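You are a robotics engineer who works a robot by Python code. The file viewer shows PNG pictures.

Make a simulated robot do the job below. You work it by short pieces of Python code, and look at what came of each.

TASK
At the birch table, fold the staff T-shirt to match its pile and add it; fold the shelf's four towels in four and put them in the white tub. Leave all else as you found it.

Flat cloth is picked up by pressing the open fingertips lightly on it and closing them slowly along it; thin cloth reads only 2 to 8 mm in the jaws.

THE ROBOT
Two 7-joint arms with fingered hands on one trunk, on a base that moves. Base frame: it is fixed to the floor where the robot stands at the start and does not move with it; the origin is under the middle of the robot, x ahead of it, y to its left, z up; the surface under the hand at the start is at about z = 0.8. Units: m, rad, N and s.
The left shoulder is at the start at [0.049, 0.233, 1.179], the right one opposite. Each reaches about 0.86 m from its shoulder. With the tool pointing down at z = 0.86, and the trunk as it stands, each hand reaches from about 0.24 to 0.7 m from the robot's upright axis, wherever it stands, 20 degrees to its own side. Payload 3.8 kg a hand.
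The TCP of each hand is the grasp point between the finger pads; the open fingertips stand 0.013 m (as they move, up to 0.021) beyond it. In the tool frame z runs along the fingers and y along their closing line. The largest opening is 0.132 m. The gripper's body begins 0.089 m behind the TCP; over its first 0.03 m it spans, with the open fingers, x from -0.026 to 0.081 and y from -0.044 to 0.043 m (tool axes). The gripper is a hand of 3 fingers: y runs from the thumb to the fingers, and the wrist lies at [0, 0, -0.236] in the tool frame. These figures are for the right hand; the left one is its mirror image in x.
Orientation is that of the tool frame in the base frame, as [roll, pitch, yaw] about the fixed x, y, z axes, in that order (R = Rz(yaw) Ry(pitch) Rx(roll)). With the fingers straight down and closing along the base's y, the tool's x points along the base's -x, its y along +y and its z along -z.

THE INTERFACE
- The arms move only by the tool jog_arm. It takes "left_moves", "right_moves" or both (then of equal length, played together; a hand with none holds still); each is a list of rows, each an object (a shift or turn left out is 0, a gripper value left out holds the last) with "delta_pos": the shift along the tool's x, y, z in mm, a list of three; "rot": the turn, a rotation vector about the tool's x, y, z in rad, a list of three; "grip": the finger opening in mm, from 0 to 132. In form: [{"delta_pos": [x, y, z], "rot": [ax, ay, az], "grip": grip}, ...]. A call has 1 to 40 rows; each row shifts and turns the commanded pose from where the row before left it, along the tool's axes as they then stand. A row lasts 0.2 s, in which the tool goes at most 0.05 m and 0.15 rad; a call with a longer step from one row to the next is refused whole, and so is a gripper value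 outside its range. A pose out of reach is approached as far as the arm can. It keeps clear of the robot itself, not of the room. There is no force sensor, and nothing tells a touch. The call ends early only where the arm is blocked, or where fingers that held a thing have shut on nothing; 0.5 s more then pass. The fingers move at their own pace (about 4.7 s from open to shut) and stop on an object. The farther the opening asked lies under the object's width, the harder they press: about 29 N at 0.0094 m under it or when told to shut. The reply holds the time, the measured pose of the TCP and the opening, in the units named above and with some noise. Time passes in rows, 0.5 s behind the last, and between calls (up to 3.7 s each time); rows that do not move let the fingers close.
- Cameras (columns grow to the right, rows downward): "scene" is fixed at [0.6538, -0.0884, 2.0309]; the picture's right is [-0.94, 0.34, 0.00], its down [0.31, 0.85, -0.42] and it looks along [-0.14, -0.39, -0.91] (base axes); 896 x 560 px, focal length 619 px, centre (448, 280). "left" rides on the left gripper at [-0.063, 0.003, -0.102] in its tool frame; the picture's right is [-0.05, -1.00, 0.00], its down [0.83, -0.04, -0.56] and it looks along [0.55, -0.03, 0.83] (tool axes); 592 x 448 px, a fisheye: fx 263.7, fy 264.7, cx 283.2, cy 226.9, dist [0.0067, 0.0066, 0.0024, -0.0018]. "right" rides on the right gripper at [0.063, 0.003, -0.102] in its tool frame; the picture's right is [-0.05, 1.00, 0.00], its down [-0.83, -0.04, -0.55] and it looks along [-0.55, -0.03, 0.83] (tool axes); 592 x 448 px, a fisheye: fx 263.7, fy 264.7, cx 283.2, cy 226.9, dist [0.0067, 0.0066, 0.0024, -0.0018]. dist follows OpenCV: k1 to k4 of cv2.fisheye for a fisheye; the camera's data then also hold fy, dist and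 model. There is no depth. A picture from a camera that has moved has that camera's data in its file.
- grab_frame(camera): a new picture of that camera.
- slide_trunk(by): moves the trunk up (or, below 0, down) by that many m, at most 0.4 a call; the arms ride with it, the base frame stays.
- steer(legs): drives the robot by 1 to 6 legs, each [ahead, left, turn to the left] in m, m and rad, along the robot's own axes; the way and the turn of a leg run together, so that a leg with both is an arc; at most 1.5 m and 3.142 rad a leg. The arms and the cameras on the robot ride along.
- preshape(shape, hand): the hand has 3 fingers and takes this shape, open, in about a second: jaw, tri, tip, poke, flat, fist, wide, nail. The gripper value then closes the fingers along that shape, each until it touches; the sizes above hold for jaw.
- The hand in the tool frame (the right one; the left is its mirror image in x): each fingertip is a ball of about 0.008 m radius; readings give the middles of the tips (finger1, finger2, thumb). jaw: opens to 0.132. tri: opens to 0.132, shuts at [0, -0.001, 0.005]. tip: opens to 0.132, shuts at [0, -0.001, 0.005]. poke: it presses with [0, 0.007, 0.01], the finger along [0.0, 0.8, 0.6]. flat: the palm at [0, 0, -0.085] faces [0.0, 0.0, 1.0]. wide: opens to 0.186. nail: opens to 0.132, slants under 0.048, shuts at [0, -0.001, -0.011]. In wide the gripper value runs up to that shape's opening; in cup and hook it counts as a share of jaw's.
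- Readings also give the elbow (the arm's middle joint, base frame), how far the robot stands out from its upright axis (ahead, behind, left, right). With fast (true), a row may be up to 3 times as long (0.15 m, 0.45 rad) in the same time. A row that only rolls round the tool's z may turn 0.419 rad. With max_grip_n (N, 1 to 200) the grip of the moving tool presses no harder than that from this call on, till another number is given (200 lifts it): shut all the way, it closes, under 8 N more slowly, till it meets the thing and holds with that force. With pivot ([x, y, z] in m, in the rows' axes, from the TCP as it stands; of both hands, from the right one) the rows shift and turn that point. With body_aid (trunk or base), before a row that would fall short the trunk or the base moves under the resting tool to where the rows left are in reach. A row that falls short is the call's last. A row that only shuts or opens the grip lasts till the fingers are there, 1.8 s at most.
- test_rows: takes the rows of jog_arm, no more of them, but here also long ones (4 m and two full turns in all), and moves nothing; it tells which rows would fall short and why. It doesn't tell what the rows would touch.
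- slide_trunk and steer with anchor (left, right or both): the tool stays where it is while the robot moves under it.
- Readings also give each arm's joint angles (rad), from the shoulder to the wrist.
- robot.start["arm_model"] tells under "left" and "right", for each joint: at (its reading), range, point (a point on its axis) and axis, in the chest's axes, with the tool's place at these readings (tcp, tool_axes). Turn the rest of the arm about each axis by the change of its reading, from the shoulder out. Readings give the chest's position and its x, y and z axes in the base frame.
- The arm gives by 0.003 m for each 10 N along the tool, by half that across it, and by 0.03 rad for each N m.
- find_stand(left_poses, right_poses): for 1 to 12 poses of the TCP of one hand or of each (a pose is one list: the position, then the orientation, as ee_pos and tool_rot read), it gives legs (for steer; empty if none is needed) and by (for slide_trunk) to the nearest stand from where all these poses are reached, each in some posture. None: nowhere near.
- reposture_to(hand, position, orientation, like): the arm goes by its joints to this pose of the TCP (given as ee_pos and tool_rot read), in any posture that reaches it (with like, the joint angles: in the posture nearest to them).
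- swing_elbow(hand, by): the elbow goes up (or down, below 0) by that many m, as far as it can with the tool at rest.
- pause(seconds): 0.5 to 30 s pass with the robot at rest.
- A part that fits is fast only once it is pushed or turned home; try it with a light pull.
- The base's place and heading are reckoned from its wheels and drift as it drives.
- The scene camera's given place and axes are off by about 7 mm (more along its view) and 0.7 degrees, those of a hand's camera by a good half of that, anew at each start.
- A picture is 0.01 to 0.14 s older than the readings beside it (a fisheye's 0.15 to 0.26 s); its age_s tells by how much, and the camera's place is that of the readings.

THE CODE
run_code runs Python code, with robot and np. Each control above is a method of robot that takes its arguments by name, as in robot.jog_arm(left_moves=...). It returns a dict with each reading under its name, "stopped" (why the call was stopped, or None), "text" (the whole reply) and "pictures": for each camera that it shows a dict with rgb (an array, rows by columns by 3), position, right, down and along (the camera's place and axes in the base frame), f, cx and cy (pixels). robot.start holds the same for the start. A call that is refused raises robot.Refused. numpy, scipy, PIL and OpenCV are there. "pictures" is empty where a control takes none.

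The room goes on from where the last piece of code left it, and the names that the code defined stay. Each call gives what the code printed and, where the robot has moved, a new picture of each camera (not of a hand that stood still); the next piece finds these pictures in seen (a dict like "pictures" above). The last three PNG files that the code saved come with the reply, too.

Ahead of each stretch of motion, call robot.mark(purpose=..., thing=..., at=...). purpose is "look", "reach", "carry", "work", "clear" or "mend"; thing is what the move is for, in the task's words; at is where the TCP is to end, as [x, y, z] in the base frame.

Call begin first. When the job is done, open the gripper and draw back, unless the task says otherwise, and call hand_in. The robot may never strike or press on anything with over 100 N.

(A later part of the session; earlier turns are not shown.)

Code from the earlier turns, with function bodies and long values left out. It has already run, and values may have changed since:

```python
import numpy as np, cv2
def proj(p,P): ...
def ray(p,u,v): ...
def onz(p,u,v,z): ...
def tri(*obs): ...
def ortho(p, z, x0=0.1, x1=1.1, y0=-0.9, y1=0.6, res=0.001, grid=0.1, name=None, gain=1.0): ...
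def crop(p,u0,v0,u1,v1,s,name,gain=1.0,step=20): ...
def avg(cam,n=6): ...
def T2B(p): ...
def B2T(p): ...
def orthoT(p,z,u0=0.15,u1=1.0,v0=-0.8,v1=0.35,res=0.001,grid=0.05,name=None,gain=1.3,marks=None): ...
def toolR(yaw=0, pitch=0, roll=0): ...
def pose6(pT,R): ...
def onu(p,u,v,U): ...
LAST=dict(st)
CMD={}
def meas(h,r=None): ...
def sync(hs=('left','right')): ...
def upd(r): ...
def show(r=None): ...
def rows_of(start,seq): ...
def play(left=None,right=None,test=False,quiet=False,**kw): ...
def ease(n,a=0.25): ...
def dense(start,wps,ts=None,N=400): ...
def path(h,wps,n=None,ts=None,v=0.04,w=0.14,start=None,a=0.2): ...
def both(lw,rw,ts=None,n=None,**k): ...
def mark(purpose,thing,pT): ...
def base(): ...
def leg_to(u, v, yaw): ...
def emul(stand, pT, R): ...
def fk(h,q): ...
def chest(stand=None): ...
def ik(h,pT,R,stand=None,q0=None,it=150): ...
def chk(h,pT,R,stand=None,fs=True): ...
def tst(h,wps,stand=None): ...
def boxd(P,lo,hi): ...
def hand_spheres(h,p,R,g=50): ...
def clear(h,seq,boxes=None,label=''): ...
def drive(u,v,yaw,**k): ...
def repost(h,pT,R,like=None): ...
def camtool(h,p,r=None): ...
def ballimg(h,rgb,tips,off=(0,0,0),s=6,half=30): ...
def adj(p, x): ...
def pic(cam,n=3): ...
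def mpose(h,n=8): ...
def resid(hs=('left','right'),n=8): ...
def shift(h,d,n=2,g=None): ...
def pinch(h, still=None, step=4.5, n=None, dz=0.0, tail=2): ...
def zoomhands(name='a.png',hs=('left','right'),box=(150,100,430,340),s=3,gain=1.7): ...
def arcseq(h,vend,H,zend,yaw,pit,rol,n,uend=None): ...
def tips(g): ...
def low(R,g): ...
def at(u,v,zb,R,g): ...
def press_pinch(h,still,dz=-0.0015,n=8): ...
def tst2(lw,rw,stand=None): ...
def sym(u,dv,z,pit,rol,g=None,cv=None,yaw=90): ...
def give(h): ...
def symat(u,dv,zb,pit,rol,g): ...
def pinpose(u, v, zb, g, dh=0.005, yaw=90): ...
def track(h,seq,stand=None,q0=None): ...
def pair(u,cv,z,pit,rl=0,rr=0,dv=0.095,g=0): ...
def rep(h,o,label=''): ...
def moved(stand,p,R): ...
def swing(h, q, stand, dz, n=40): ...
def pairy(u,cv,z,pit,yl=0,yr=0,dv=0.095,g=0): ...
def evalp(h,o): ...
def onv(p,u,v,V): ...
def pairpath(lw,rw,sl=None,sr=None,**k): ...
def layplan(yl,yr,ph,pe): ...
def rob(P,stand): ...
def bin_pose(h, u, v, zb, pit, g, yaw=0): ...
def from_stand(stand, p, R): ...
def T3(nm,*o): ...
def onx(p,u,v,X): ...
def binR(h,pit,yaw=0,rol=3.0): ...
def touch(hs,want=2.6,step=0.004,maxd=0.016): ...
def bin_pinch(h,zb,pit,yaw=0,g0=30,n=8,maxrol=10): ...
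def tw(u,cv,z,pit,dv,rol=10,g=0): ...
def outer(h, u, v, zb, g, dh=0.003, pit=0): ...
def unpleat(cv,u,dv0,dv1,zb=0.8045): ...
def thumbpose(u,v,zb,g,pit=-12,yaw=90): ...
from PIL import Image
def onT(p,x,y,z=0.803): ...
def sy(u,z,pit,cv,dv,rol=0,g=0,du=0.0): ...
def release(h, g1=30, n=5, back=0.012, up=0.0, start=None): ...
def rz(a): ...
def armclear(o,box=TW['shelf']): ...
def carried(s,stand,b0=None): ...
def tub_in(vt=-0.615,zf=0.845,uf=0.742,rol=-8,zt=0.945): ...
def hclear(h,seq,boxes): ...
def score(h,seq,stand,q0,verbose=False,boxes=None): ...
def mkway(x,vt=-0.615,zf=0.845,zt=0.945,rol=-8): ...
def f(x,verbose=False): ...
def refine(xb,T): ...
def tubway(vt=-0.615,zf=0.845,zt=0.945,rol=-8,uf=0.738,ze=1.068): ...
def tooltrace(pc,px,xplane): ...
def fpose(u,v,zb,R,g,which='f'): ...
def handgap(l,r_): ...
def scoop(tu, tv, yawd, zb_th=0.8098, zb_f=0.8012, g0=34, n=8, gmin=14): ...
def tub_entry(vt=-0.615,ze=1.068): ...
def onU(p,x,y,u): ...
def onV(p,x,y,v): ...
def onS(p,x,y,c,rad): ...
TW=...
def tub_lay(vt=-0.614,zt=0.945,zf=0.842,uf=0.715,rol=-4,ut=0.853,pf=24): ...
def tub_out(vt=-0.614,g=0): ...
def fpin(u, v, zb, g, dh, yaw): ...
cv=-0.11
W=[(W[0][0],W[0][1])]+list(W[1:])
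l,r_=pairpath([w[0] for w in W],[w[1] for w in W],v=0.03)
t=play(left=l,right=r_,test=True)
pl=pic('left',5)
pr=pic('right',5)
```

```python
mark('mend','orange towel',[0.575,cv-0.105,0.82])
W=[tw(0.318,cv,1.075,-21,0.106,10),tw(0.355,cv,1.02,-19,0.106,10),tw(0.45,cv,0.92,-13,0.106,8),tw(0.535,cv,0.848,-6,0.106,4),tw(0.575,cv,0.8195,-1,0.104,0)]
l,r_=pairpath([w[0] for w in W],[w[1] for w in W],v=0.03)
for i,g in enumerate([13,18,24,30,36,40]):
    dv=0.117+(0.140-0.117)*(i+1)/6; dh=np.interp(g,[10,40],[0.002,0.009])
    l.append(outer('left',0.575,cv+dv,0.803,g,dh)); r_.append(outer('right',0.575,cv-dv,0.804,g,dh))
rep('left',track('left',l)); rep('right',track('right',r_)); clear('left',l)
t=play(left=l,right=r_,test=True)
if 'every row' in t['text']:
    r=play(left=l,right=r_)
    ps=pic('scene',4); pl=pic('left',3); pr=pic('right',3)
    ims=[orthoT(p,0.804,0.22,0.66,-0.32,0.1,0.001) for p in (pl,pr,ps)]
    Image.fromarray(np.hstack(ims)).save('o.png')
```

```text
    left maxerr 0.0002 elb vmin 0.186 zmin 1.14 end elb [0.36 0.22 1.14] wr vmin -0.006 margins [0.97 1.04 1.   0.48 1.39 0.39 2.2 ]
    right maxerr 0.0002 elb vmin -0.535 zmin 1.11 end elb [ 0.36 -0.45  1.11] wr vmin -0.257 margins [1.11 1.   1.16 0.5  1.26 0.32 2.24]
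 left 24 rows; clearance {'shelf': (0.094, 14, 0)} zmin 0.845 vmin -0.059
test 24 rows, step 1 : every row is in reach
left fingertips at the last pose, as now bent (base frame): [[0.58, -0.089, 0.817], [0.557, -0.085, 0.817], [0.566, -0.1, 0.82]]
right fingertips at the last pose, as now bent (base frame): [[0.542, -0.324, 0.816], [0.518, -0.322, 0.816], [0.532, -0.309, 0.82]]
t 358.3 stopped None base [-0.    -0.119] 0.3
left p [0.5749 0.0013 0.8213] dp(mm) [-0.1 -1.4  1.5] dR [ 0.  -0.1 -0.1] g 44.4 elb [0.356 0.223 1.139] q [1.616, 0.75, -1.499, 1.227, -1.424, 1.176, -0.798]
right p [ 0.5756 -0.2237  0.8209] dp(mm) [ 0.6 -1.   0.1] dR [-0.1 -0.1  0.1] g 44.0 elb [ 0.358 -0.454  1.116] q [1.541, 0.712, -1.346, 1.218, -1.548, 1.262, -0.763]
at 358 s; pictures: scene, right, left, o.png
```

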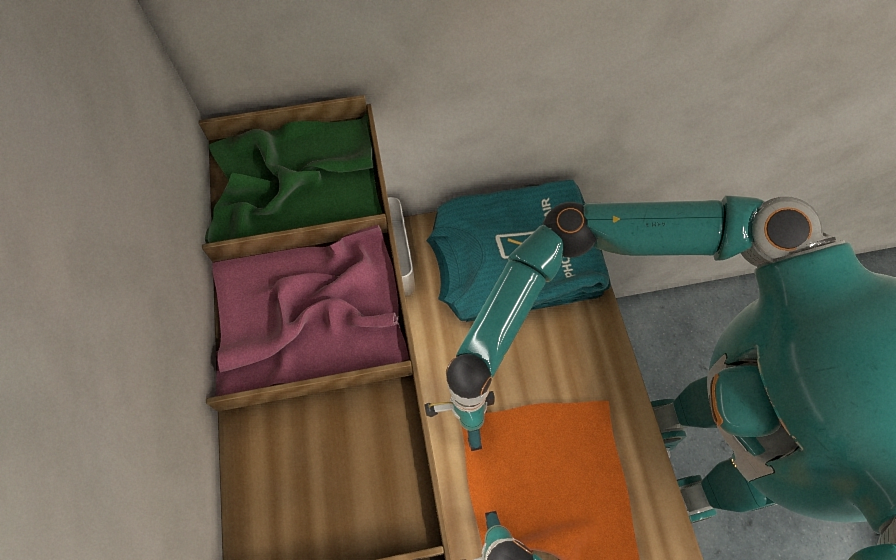

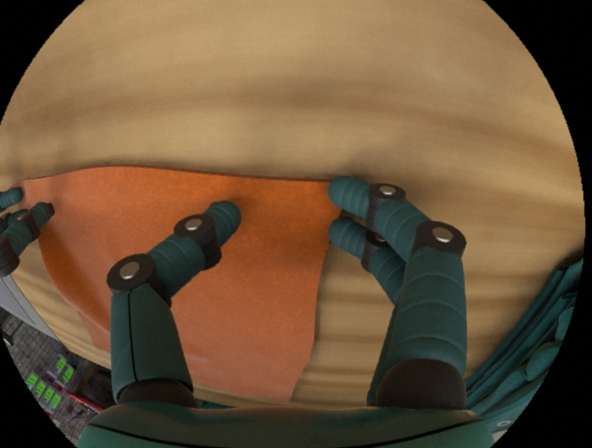

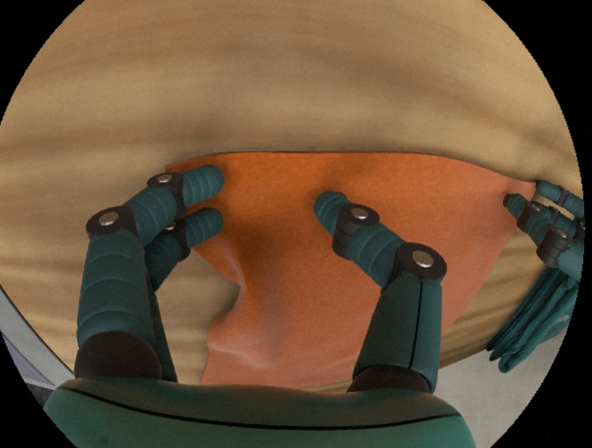

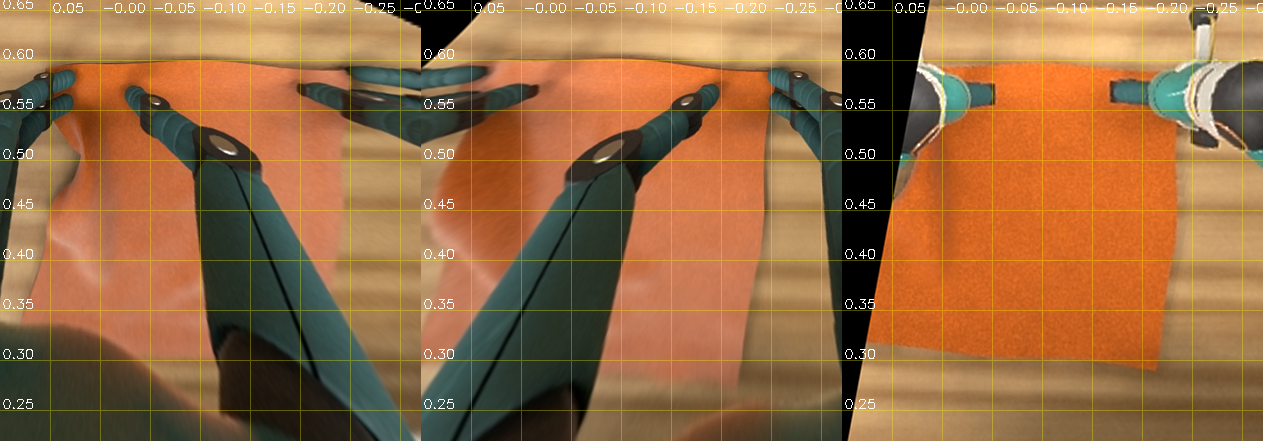

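```python
mark('reach','orange towel',[0.448,-0.195,0.85])
l0=shift('left',[0.016,0.001,0],3); r0=[(CMD['right'][0]+[0,0,0.008*(i+1)],CMD['right'][1],40) for i in range(3)]
lw=[(l0[-1][0]+[-0.002,0,0.03],l0[-1][1],38),([0.52,0.015,0.875],toolR(45),36),([0.468,0.022,0.855],toolR(85),36)]
rw=[(r0[-1][0]+[-0.005,0,0.02],toolR(175,0,3),38),([0.51,-0.21,0.875],toolR(130),36),([0.448,-0.195,0.855],toolR(85),36)]
ts=[0.15,0.57,1]
l=path('left',lw,start=l0[-1],ts=ts); r_=path('right',rw,start=r0[-1],ts=ts); m=max(len(l),len(r_))
l=l0+path('left',lw,start=l0[-1],ts=ts,n=m); r_=r0+path('right',rw,start=r0[-1],ts=ts,n=m)
print(handgap(l,r_))
t=play(left=l,right=r_,test=True)
if 'every row' in t['text']:
    r=play(left=l,right=r_)
    ps=pic('scene',3); pl=pic('left',2); pr=pic('right',2)
    ims=[orthoT(p,0.804,0.24,0.66,-0.30,0.12,0.0008,marks=[CMD['left'][0],CMD['right'][0]]) for p in (pl,pr,ps)]
    Image.fromarray(np.hstack(ims)).save('o.png')
```

```text
0.128
test 19 rows, step 1 : every row is in reach
left fingertips at the last pose, as now bent (base frame): [[0.437, -0.036, 0.85], [0.43, -0.059, 0.851], [0.493, -0.063, 0.851]]
right fingertips at the last pose, as now bent (base frame): [[0.377, -0.27, 0.849], [0.38, -0.246, 0.849], [0.438, -0.274, 0.85]]
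t 362.5 stopped None base [-0.    -0.119] 0.3
left p [0.4677 0.0224 0.8544] dp(mm) [-0.3  0.4 -0.6] dR [ 0.2 -0.1  0.1] g 35.6 elb [0.336 0.267 1.2  ] q [1.766, 0.951, -1.663, 1.792, -1.529, 1.192, 1.105]
right p [ 0.4485 -0.1946  0.8545] dp(mm) [ 0.5  0.4 -0.5] dR [ 0.1 -0.2 -0.1] g 35.8 elb [ 0.354 -0.474  1.147] q [1.609, 0.803, -1.405, 1.798, -1.665, 1.389, 1.438]
at 363 s; pictures: scene, right, left, o.png
```

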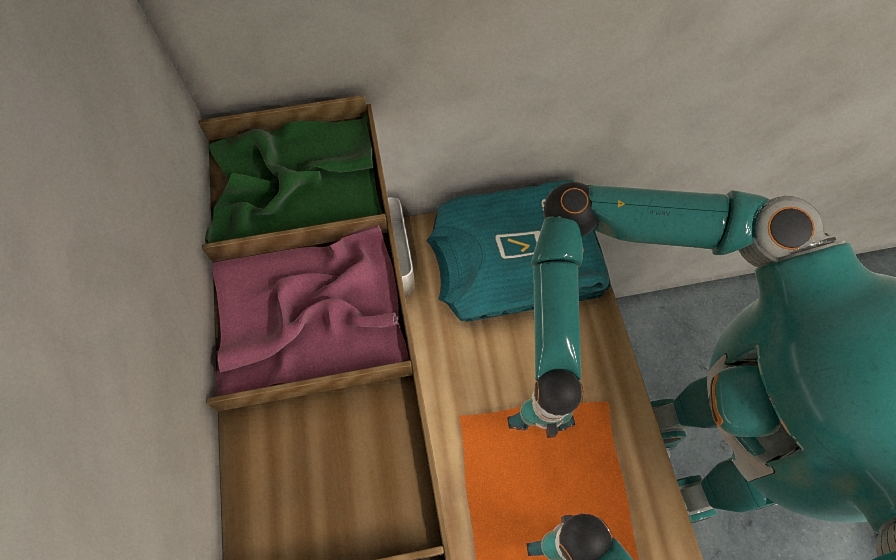

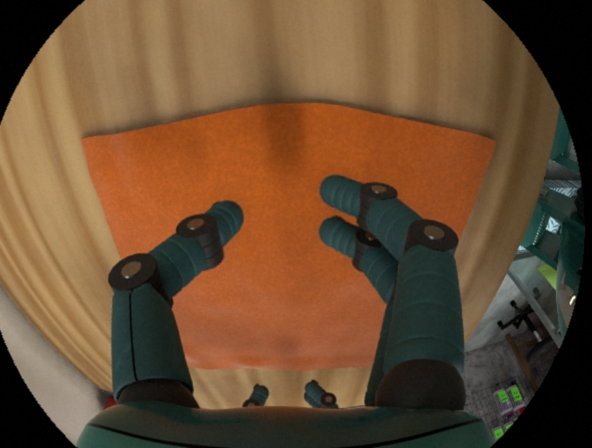

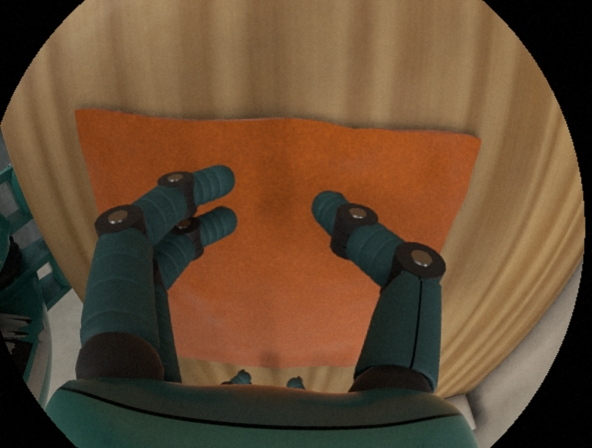

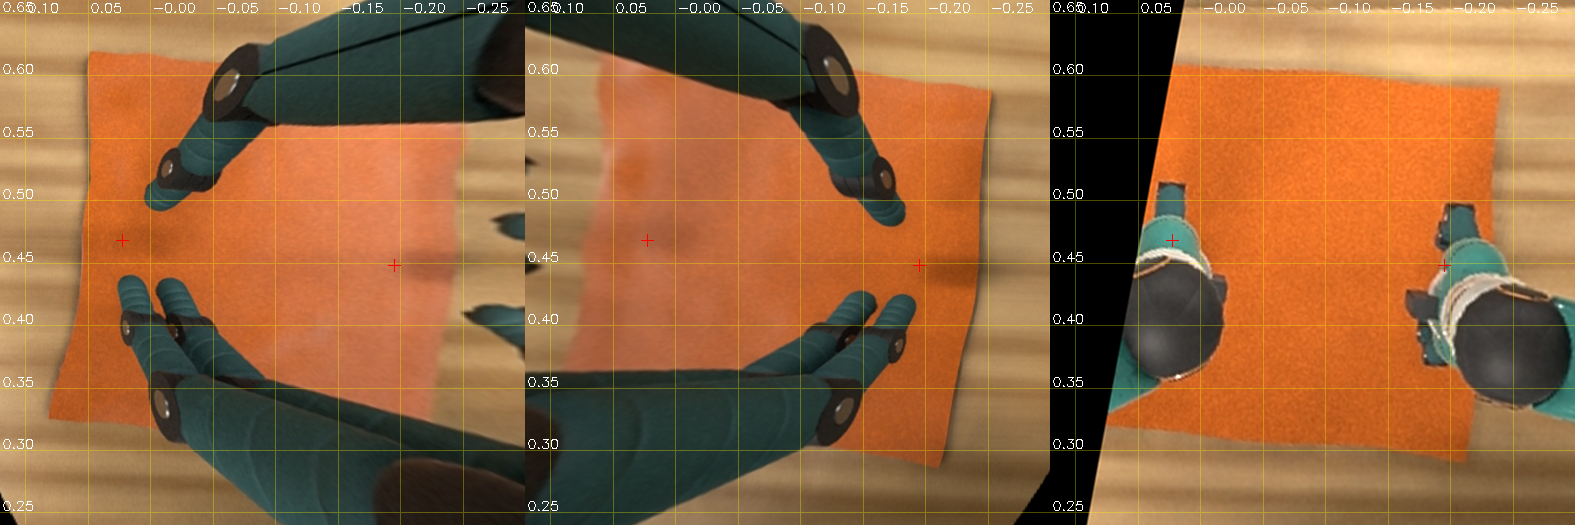

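```python
def grip_mm(h): return meas(h)[2]
print(meas('left'))
def fold1_grab(PL,PR,name,zl=0.8130,zr=0.8138):
    PL=np.array(PL); PR=np.array(PR); d=PL-PR; yaw=np.degrees(np.arctan2(d[1],d[0]))
    mark('reach',name,[*PR,zr])
    l,r_=both([([*PL,0.83],toolR(yaw),36),([*PL,zl],toolR(yaw),36)],[([*PR,0.83],toolR(yaw),36),([*PR,zr],toolR(yaw),36)],n=4)
    play(left=l,right=r_,quiet=True); print('give',give('left'),give('right'))
    touch(['left','right'],want=2.2,step=0.0025,maxd=0.006)
    mark('work',name,[*PR,zr])
    return play(left=pinch('left',0,n=8,tail=1),right=pinch('right',0,n=8,tail=1))
r=fold1_grab((0.473,0.016),(0.447,-0.203),'orange towel')
```

```text
(array([0.46771693, 0.0224028 , 0.8544    ]), array([[-0.08529295, -0.99635405,  0.00192802],
       [-0.99634789,  0.08529987,  0.00384956],
       [-0.00399999, -0.00159264, -0.99999073]]))
give 2.8000000000000247 2.7000000000000357
t 366.7 stopped None base [-0.    -0.119] 0.3
left p [0.472  0.0151 0.8145] dp(mm) [-1.  -0.9  1.5] dR [ 0.1 -0.  -0.1] g 10.2 elb [0.345 0.255 1.175] q [1.7, 0.887, -1.682, 1.724, -1.583, 1.143, 1.068]
right p [ 0.4473 -0.2022  0.8149] dp(mm) [0.3 0.8 1.1] dR [ 0.1 -0.2  0.2] g 10.7 elb [ 0.35  -0.477  1.124] q [1.541, 0.789, -1.438, 1.773, -1.737, 1.333, 1.45]
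at 367 s; pictures: scene, right, left
```

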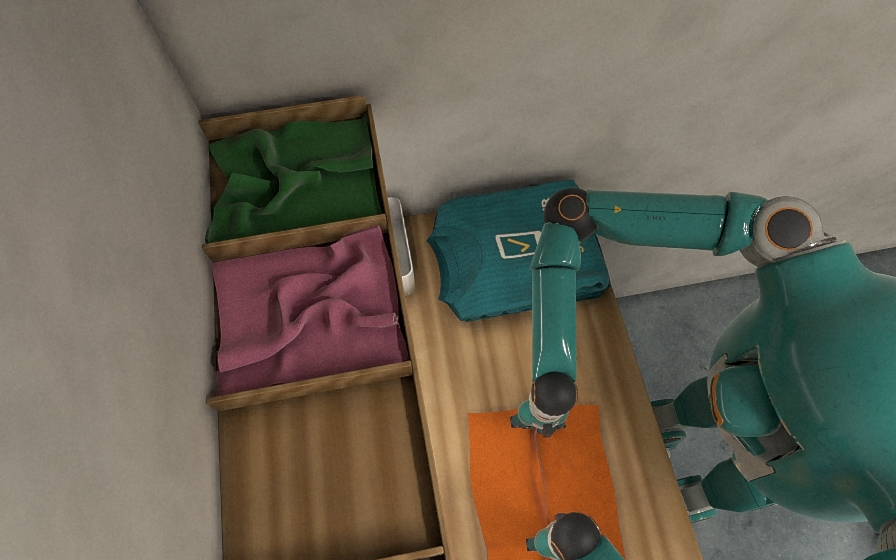

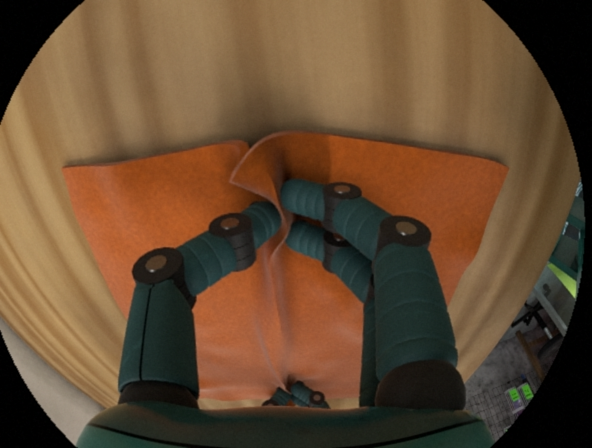

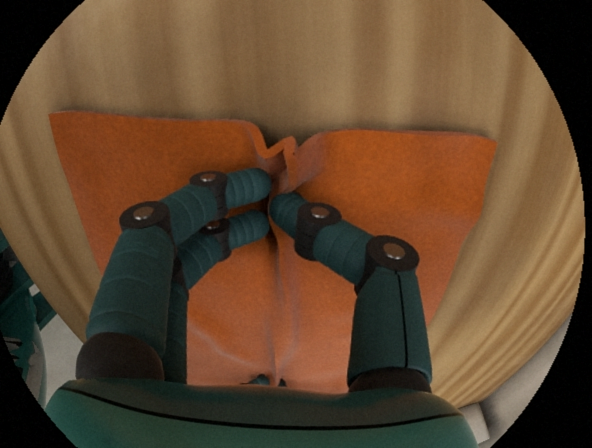

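```python
def fold1_lay(name,cv=-0.11,ut=0.578,ue=0.385,go=True):
    pL,pR=CMD['left'][0],CMD['right'][0]; dv=np.linalg.norm((pL-pR)[:2])/2+0.0005; m=(pL+pR)/2
    W=[((pL+[0.002,0,0.055],CMD['left'][1],0),(pR+[0.002,0,0.055],CMD['right'][1],0)),sy(m[0]+0.03,0.935,5,(m[1]+cv)/2,dv),sy(ut-0.025,0.972,12,cv,dv),sy(ut,0.958,15,cv,dv),
       sy(ut-0.03,0.922,20,cv,dv),sy(ut-0.10,0.865,27,cv,dv),sy(ue+0.035,0.832,31,cv,dv),sy(ue,0.8225,32,cv,dv)]
    l,r_=pairpath([w[0] for w in W],[w[1] for w in W],v=0.026,a=0.12)
    l+=release('left',start=l[-1],n=4); r_+=release('right',start=r_[-1],n=4)
    rep('left',track('left',l)); rep('right',track('right',r_))
    t=play(left=l,right=r_,test=True)
    if go and 'every row' in t['text']:
        mark('work',name,r_[-1][0]); return play(left=l,right=r_)
r=fold1_lay('orange towel')
ps=pic('scene',3); pl=pic('left',2); pr=pic('right',2)
ims=[orthoT(p,0.807,0.33,0.62,-0.32,0.1,0.0008) for p in (pl,pr,ps)]
Image.fromarray(np.hstack(ims)).save('o.png')
```

```text
left maxerr 0.0003 elb vmin 0.239 zmin 1.15 end elb [0.34 0.26 1.15] wr vmin 0.001 margins [1.02 1.27 0.73 0.09 0.29 0.56 0.88]
    right maxerr 0.0003 elb vmin -0.509 zmin 1.1 end elb [ 0.33 -0.5   1.1 ] wr vmin -0.221 margins [1.19 1.2  0.95 0.12 0.29 0.42 1.02]
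test 28 rows, step 1 : every row is in reach
left fingertips at the last pose, as now bent (base frame): [[0.373, -0.05, 0.821], [0.368, -0.073, 0.82], [0.383, -0.064, 0.831]]
right fingertips at the last pose, as now bent (base frame): [[0.334, -0.292, 0.821], [0.337, -0.268, 0.82], [0.35, -0.282, 0.83]]
t 372.7 stopped None base [-0.    -0.119] 0.3
left p [3.819e-01 8.000e-04 8.281e-01] dp(mm) [-0.4  0.1 -0.2] dR [ 0.1 -0.3 -0.2] g 29.2 elb [0.342 0.259 1.153] q [1.642, 0.873, -1.833, 2.424, -2.567, 1.454, 2.121]
right p [ 0.3831 -0.2208  0.828 ] dp(mm) [ 0.8 -0.  -0.3] dR [-0.   0.1  0.1] g 30.3 elb [ 0.335 -0.5    1.1  ] q [1.449, 0.841, -1.606, 2.396, -2.562, 1.587, 1.976]
at 373 s; pictures: scene, right, left, o.png
```

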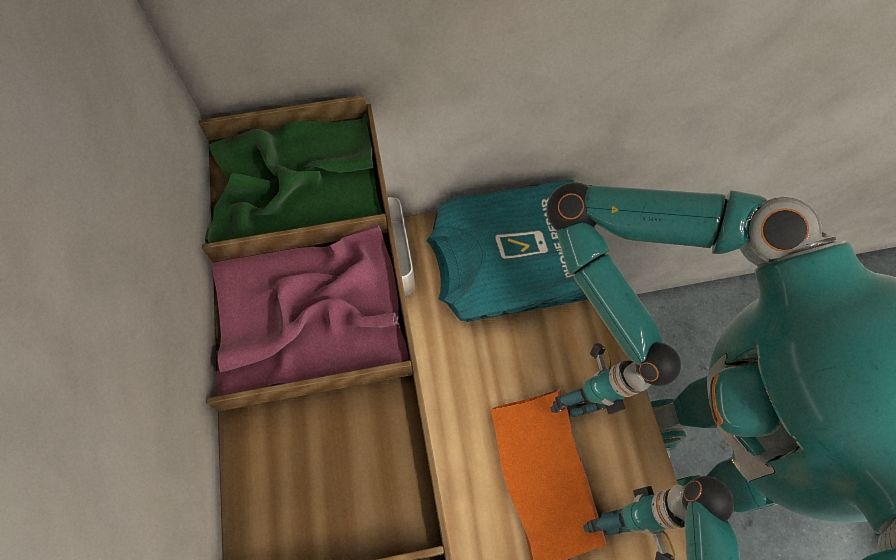

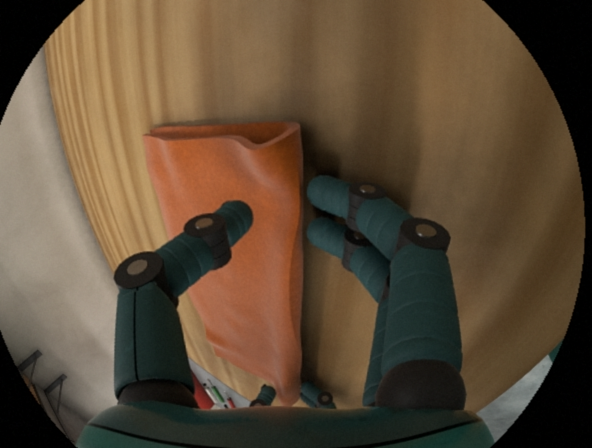

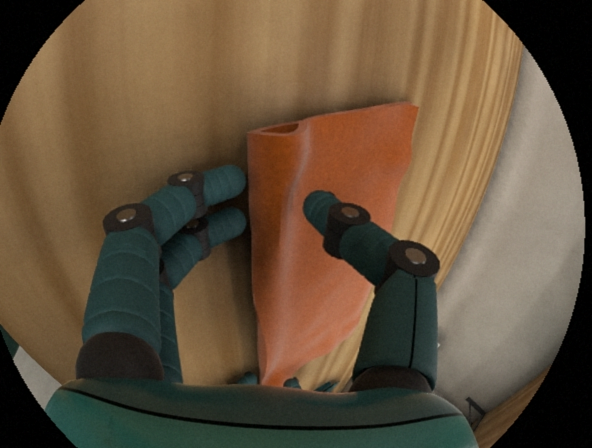

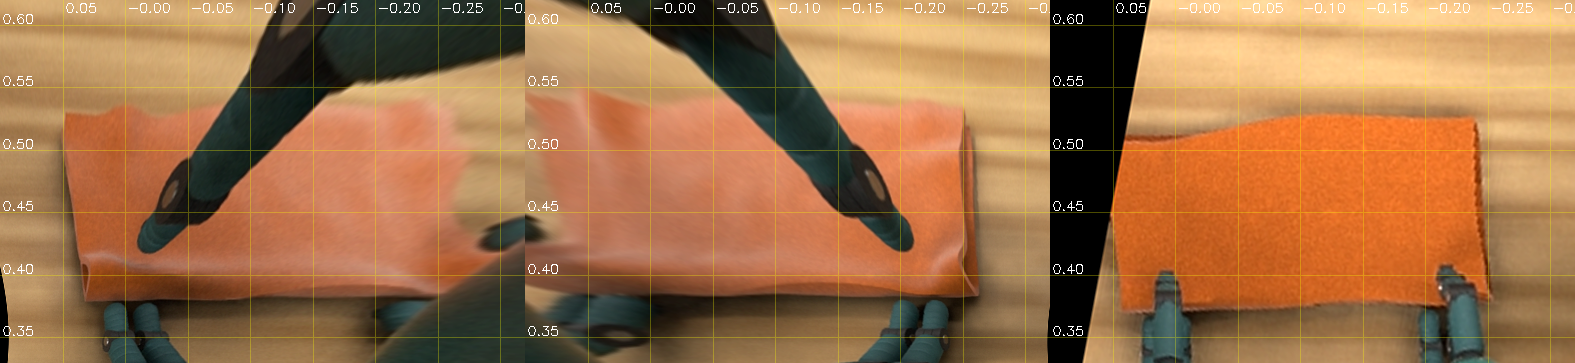

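```python
TS=(0.093,-0.085,-5)
def to_fold2(name,u2=0.458,v2=-0.1035,g=78):
    l,r_=both([([0.375,0.0,0.855],toolR(90,22),30),([0.385,0.07,0.93],toolR(90,3,-5),30)],[([0.372,-0.22,0.855],toolR(100,20),42),([0.365,-0.14,0.885],toolR(150,2),g)])
    t=play(left=l,right=r_,test=True)
    if 'every row' not in t['text']: return
    mark('clear',name,[0.365,-0.14,0.885]); play(left=l,right=r_,quiet=True)
    mark('reach',name,[u2,v2,0.85]); drive(*TS)
    return play(right=path('right',[([u2,v2,0.85],toolR(180),g)]))
r=to_fold2('orange towel')
ps=pic('scene',3); pl=pic('left',2); pr=pic('right',2)
ims=[orthoT(p,0.808,0.33,0.62,-0.32,0.1,0.0008,marks=[CMD['right'][0]]) for p in (pl,pr,ps)]
Image.fromarray(np.hstack(ims)).save('o.png')
```

```text
test 10 rows, step 1 : every row is in reach
left fingertips at the last pose, as now bent (base frame): [[0.37, 0.02, 0.923], [0.366, -0.003, 0.925], [0.414, 0.001, 0.927]]
right fingertips at the last pose, as now bent (base frame): [[0.332, -0.224, 0.879], [0.314, -0.208, 0.878], [0.353, -0.18, 0.88]]
t 376.6 stopped None base [ 0.099 -0.084] -5.2
left p [0.4971 0.0665 0.9295] dp(mm) [0. 0. 0.] dR [0. 0. 0.] g 29.4 elb [0.397 0.36  1.252] q [1.864, 1.339, -1.632, 2.25, -1.499, 1.162, 1.276]
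right p [ 0.4588 -0.1398  0.8835] dp(mm) [0. 0. 0.] dR [0. 0. 0.] g 76.7 elb [ 0.434 -0.43   1.183] q [1.768, 0.707, -1.485, 2.04, -1.651, 1.368, 0.677]
t 378.2 stopped None base [ 0.099 -0.084] -5.2
left p [0.497  0.0662 0.9302] dp(mm) [-0.2 -0.2  0.7] dR [-0.  -0.1  0. ] g 29.4 elb [0.397 0.361 1.253] q [1.866, 1.339, -1.632, 2.25, -1.499, 1.162, 1.276]
right p [ 0.4572 -0.1034  0.8502] dp(mm) [-0.8  0.1  0.2] dR [ 0.1 -0.1  0.1] g 76.7 elb [ 0.444 -0.393  1.16 ] q [1.737, 0.572, -1.524, 1.916, -1.672, 1.33, 0.059]
at 378 s; pictures: scene, right, left, o.png
```

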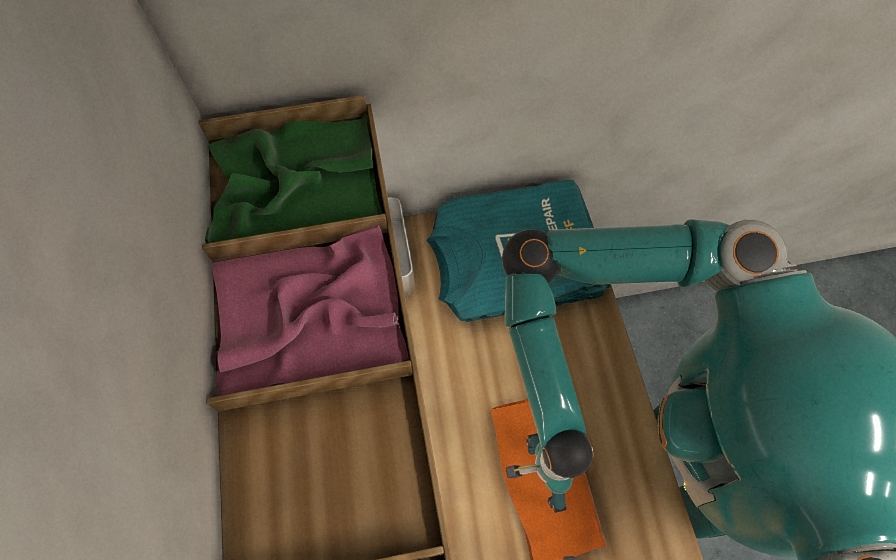

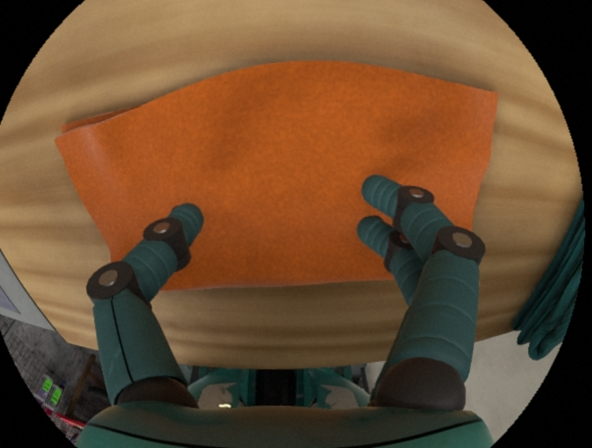

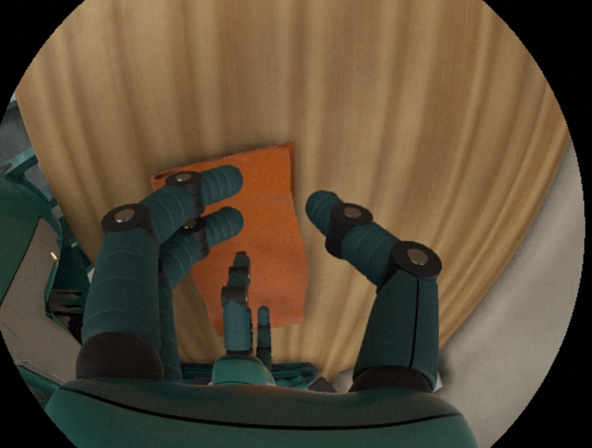

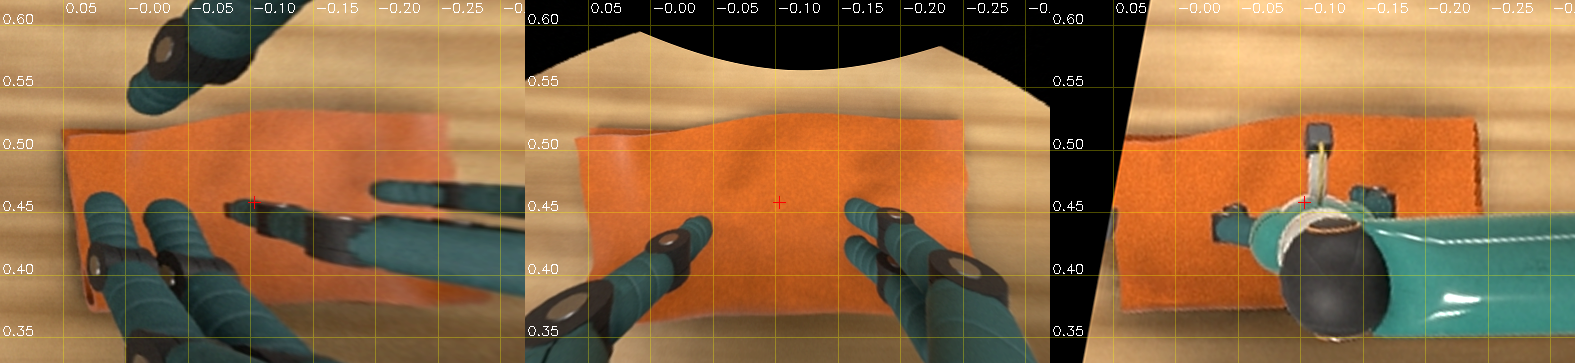

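```python
def fold2_grab(name,u,v,g=78,z=0.8165,yaw=180):
    mark('reach',name,[u,v,z])
    play(right=path('right',[([u,v,0.829],toolR(yaw),g),([u,v,z],toolR(yaw),g)],n=4),quiet=True); print('give',give('right'))
    touch(['right'],want=2.2,step=0.0025,maxd=0.006)
    mark('work',name,[u,v,z]); return play(right=pinch('right',0,n=14,tail=1))
r=fold2_grab('orange towel',0.452,-0.101)
pl=pic('left',3); crop(pl,160,130,340,370,4,'c3.png',1.6);
```

```text
give 2.9000000000000137
t 384.2 stopped None base [ 0.099 -0.084] -5.2
left p [0.4968 0.0663 0.9303] dp(mm) [-0.4 -0.2  0.8] dR [-0.  -0.1  0. ] g 29.4 elb [0.397 0.361 1.253] q [1.866, 1.34, -1.632, 2.25, -1.499, 1.162, 1.276]
right p [ 0.4511 -0.1006  0.8184] dp(mm) [-0.9  0.4  1.9] dR [ 0.1 -0.2 -0. ] g 18.3 elb [ 0.444 -0.388  1.139] q [1.688, 0.538, -1.566, 1.897, -1.742, 1.299, 0.08]
at 384 s; pictures: scene, right, c3.png
```

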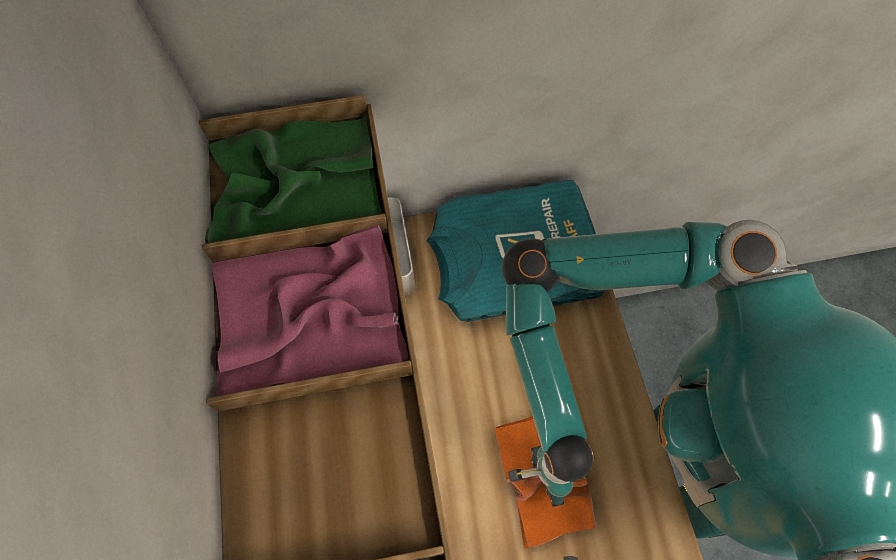

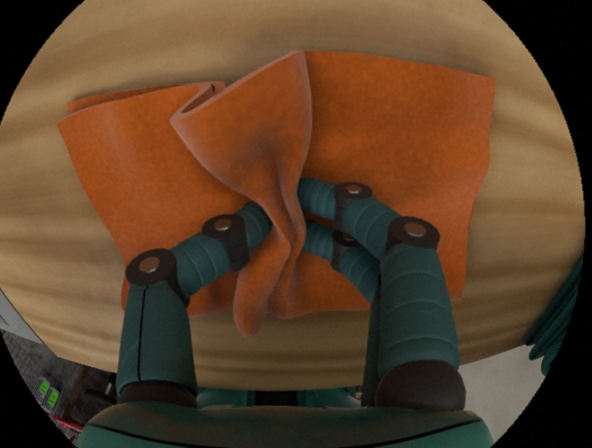

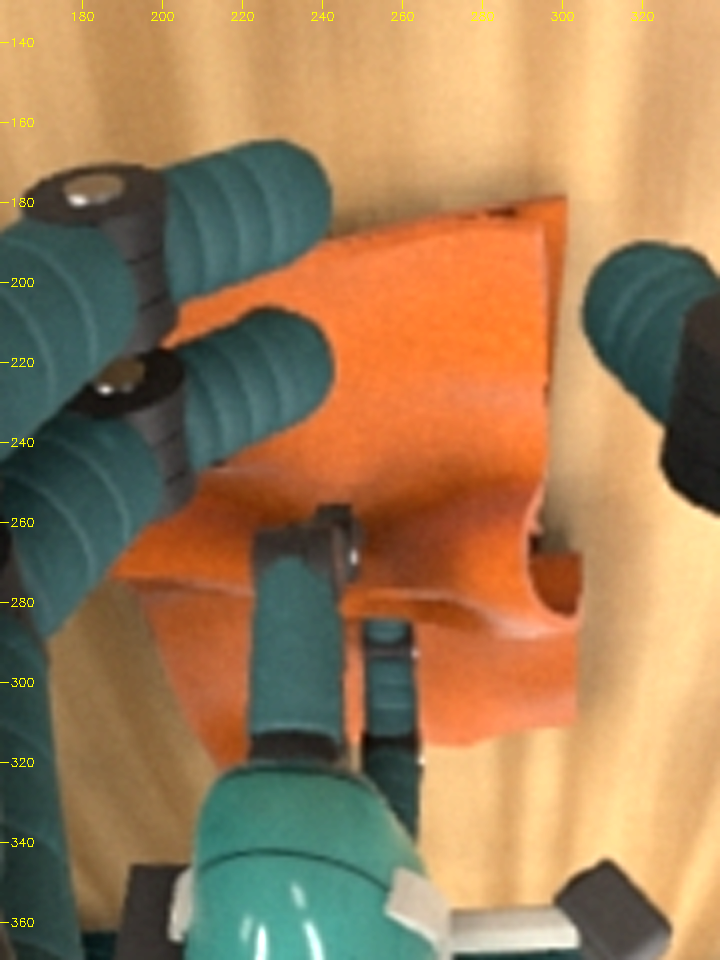

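```python
def fold2_lift(name):
    p0=CMD['right'][0]
    b=path('right',[(p0+[0.002,0,0.065],CMD['right'][1],0),([p0[0]+0.012,p0[1]-0.006,0.945],toolR(172),0),([0.55,-0.18,1.0],rz(10)@toolR(90,18),0)],v=0.03)
    t=play(right=b,test=True)
    if 'every row' in t['text']:
        mark('work',name,b[-1][0]); return play(right=b)
r=fold2_lift('orange towel')
ps=pic('scene',4); pl=pic('left',3); pr=pic('right',2)
crop(ps,430,370,560,510,5,'c1.png',1.3); crop(pl,220,270,420,400,4,'c3.png',1.5);
```

```text
test 28 rows, step 1 : every row is in reach
right fingertips at the last pose, as now bent (base frame): [[0.5, -0.28, 0.993], [0.5, -0.256, 0.993], [0.522, -0.268, 1.003]]
t 390.3 stopped None base [ 0.099 -0.084] -5.2
left p [0.497  0.0663 0.9301] dp(mm) [-0.2 -0.1  0.6] dR [-0.  -0.1  0. ] g 29.4 elb [0.397 0.36  1.252] q [1.869, 1.342, -1.63, 2.253, -1.497, 1.166, 1.276]
right p [ 0.5488 -0.1798  1.0006] dp(mm) [-1.2  0.2  0.6] dR [ 0.  -0.1 -0.1] g 13.0 elb [ 0.402 -0.481  1.248] q [1.915, 0.939, -1.37, 2.04, -1.663, 1.379, 1.288]
at 392 s; pictures: scene, right, c1.png, c3.png
```

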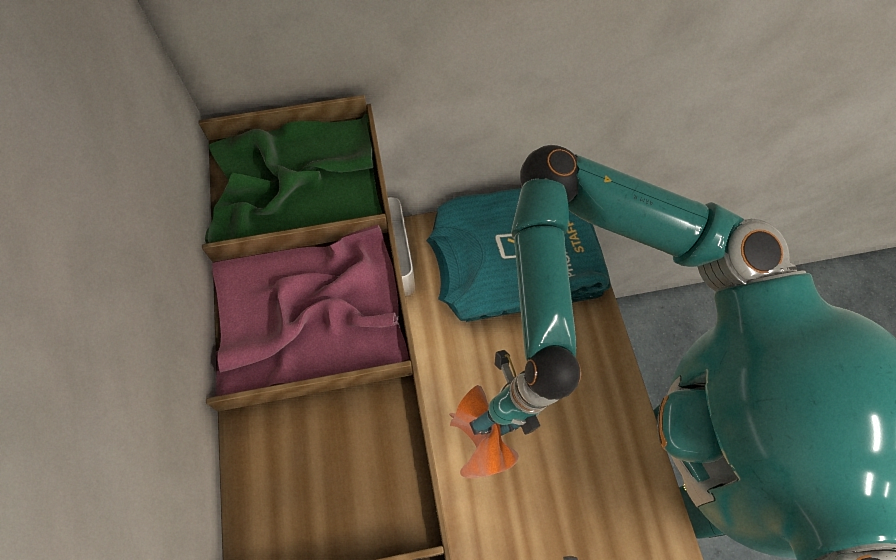

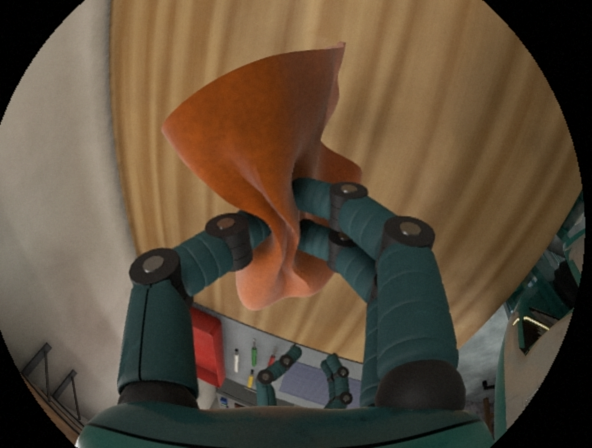

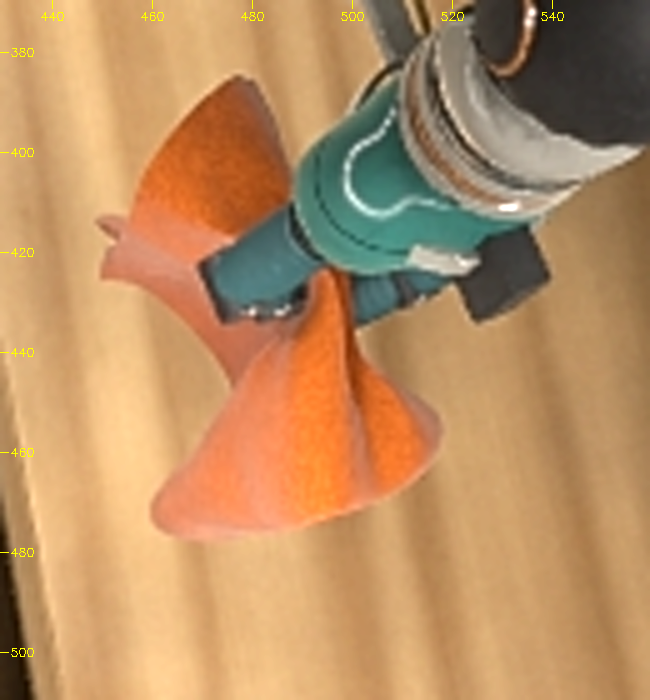

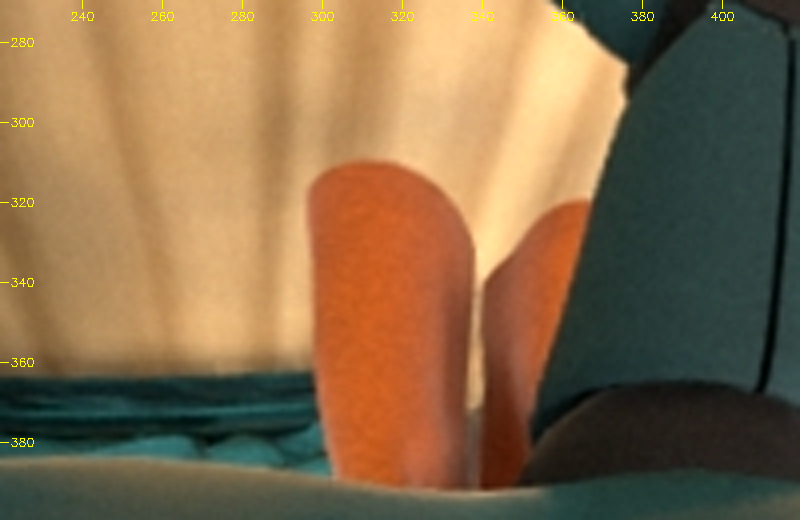

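```python
def tub_path(vt=-0.616,zt=0.932,zf=0.835,uf=0.715,rol=-4,ut=0.862,pf=24,ze=1.052):
    return [([0.65,-0.37,1.04],rz(14)@toolR(90,44),0),([0.70,-0.545,ze+0.008],rz(6)@toolR(90,60),0),([0.76,vt,ze],toolR(90,68),0),([ut-0.014,vt,max(zt+0.05,0.985)],toolR(90,67),0),([ut,vt,zt+0.005],toolR(90,62),0),
            ([ut-0.03,vt,zt-0.022],toolR(90,52),0),([0.77,vt,(zt+zf)/2-0.014],toolR(90,38,rol/2),0),([uf,vt,zf],toolR(90,pf,rol),0)]
qn=np.array(LAST['right_joint angles'])
c=path('right',tub_path(),v=0.032,a=0.12)
for dz in (0,-0.05,-0.1):
    s,o=score('right',c,None,swing('right',qn,None,dz) if dz else qn,True); rep('right',o,str(dz))
clear('right',c,TW); t=play(right=c,test=True)
```

```text
mg 0.42 err 0.0003 elb -0.633 arm 0.037 hand 0.025 dq 0.39 score 0.82
   0 right maxerr 0.0003 elb vmin -0.633 zmin 1.1 end elb [ 0.34 -0.57  1.15] wr vmin -0.616 margins [1.06 0.88 1.01 0.42 0.82 0.64 1.73]
mg 0.43 err 0.0003 elb -0.638 arm 0.037 hand 0.025 dq 0.23 score 0.72
   -0.05 right maxerr 0.0003 elb vmin -0.638 zmin 1.09 end elb [ 0.33 -0.58  1.13] wr vmin -0.616 margins [1.24 0.91 1.25 0.43 0.9  0.46 1.76]
mg 0.28 err 0.0003 elb -0.642 arm 0.037 hand 0.025 dq 0.17 score 0.64
   -0.1 right maxerr 0.0003 elb vmin -0.642 zmin 1.08 end elb [ 0.32 -0.58  1.1 ] wr vmin -0.616 margins [1.41 1.01 1.61 0.44 0.87 0.28 1.81]
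 right 36 rows; clearance {'shelf': (0.025, 19, 2), 'tubL': (0.039, 35, 3), 'tubR': (0.018, 35, 4), 'tubF': (0.006, 35, 3), 'tubB': (0.083, 25, 5)} zmin 0.846 vmin -0.703
test 36 rows, step 1 : every row is in reach
right fingertips at the last pose, as now bent (base frame): [[0.593, -0.736, 0.828], [0.596, -0.712, 0.826], [0.613, -0.727, 0.838]]
at 392 s; pictures: scene
```

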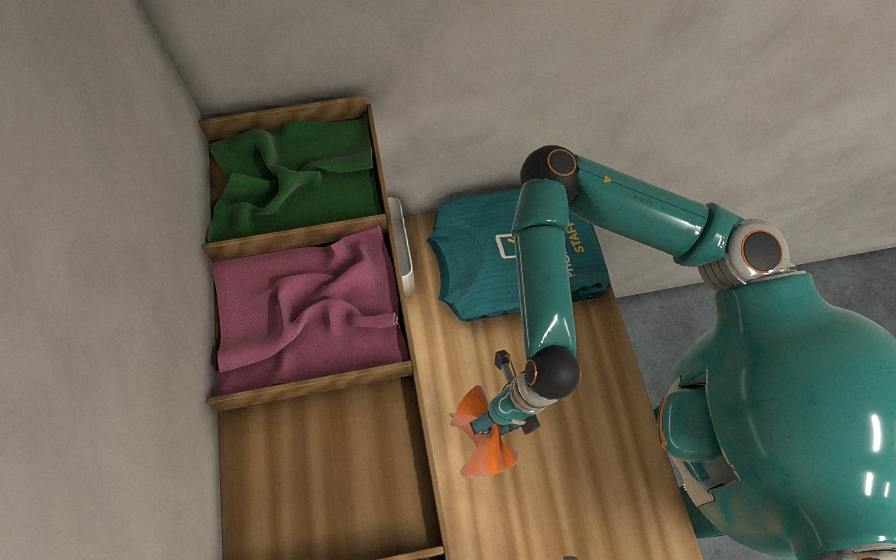

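```python
w=tub_path()
mark('carry','orange towel',w[-1][0])
r=play(right=path('right',w[:2]))
pr=pic('right',4)
orthoT(pr,0.903,0.58,0.98,-0.76,-0.46,0.0005,name='o.png');
```

```text
t 394.5 stopped None base [ 0.099 -0.084] -5.2
left p [0.497  0.0663 0.9302] dp(mm) [-0.2 -0.1  0.7] dR [-0.  -0.1  0. ] g 29.4 elb [0.397 0.36  1.252] q [1.866, 1.34, -1.632, 2.251, -1.499, 1.164, 1.276]
right p [ 0.6992 -0.545   1.0607] dp(mm) [-0.8  0.   0.7] dR [-0.   0.1 -0. ] g 11.5 elb [ 0.209 -0.633  1.233] q [1.501, 1.684, -1.358, 1.766, -1.911, 0.382, 0.614]
at 396 s; pictures: scene, right, o.png
```

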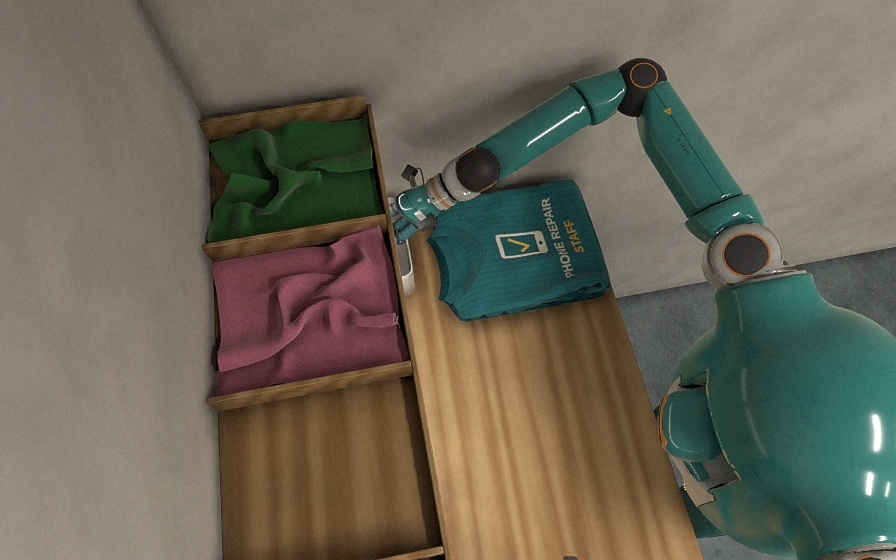

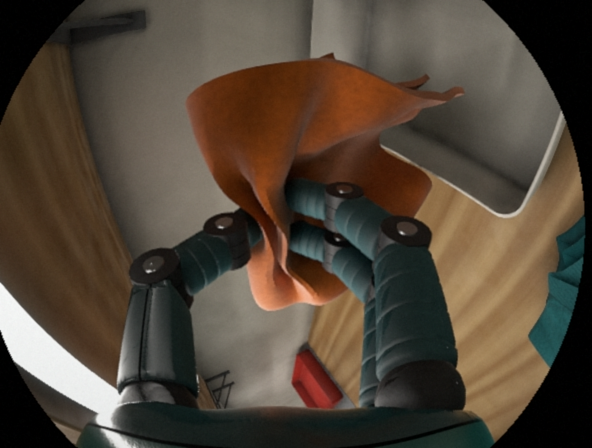

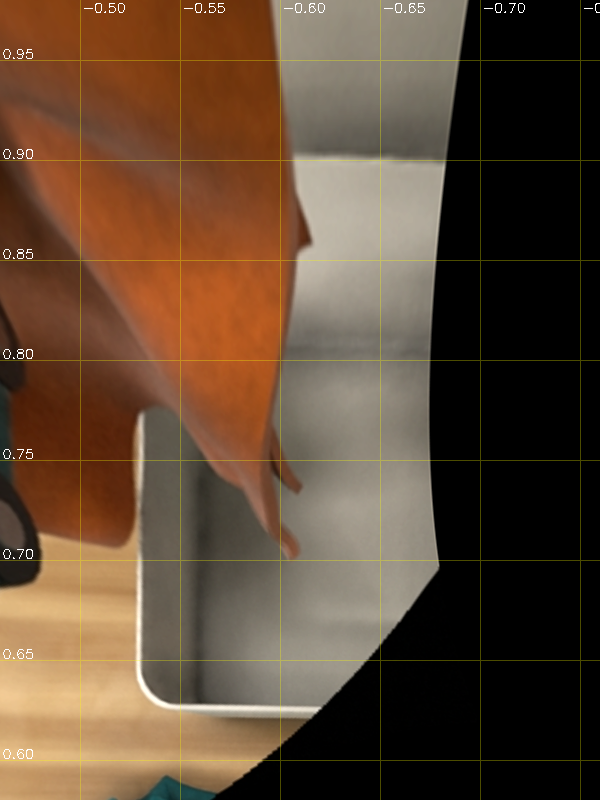

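```python
c=path('right',w[2:],v=0.026,a=0.15)
r=play(right=c); pr=pic('right',6); crop(pr,80,20,400,340,3,'c2.png',2.0)
orthoT(pr,0.82,0.64,0.92,-0.73,-0.49,0.0004,name='o.png',gain=2.0);
```

```text
t 401.1 stopped None base [ 0.099 -0.084] -5.2
left p [0.497  0.0664 0.93  ] dp(mm) [-0.2 -0.   0.5] dR [-0.  -0.1  0. ] g 29.4 elb [0.397 0.361 1.253] q [1.862, 1.337, -1.634, 2.248, -1.501, 1.161, 1.276]
right p [ 0.7146 -0.6152  0.8361] dp(mm) [-0.4  0.8  1.1] dR [-0.1 -0.1  0.1] g 8.8 elb [ 0.337 -0.572  1.15 ] q [1.445, 1.171, -1.522, 0.986, -1.428, 0.792, 0.038]
at 401 s; pictures: scene, right, c2.png, o.png
```

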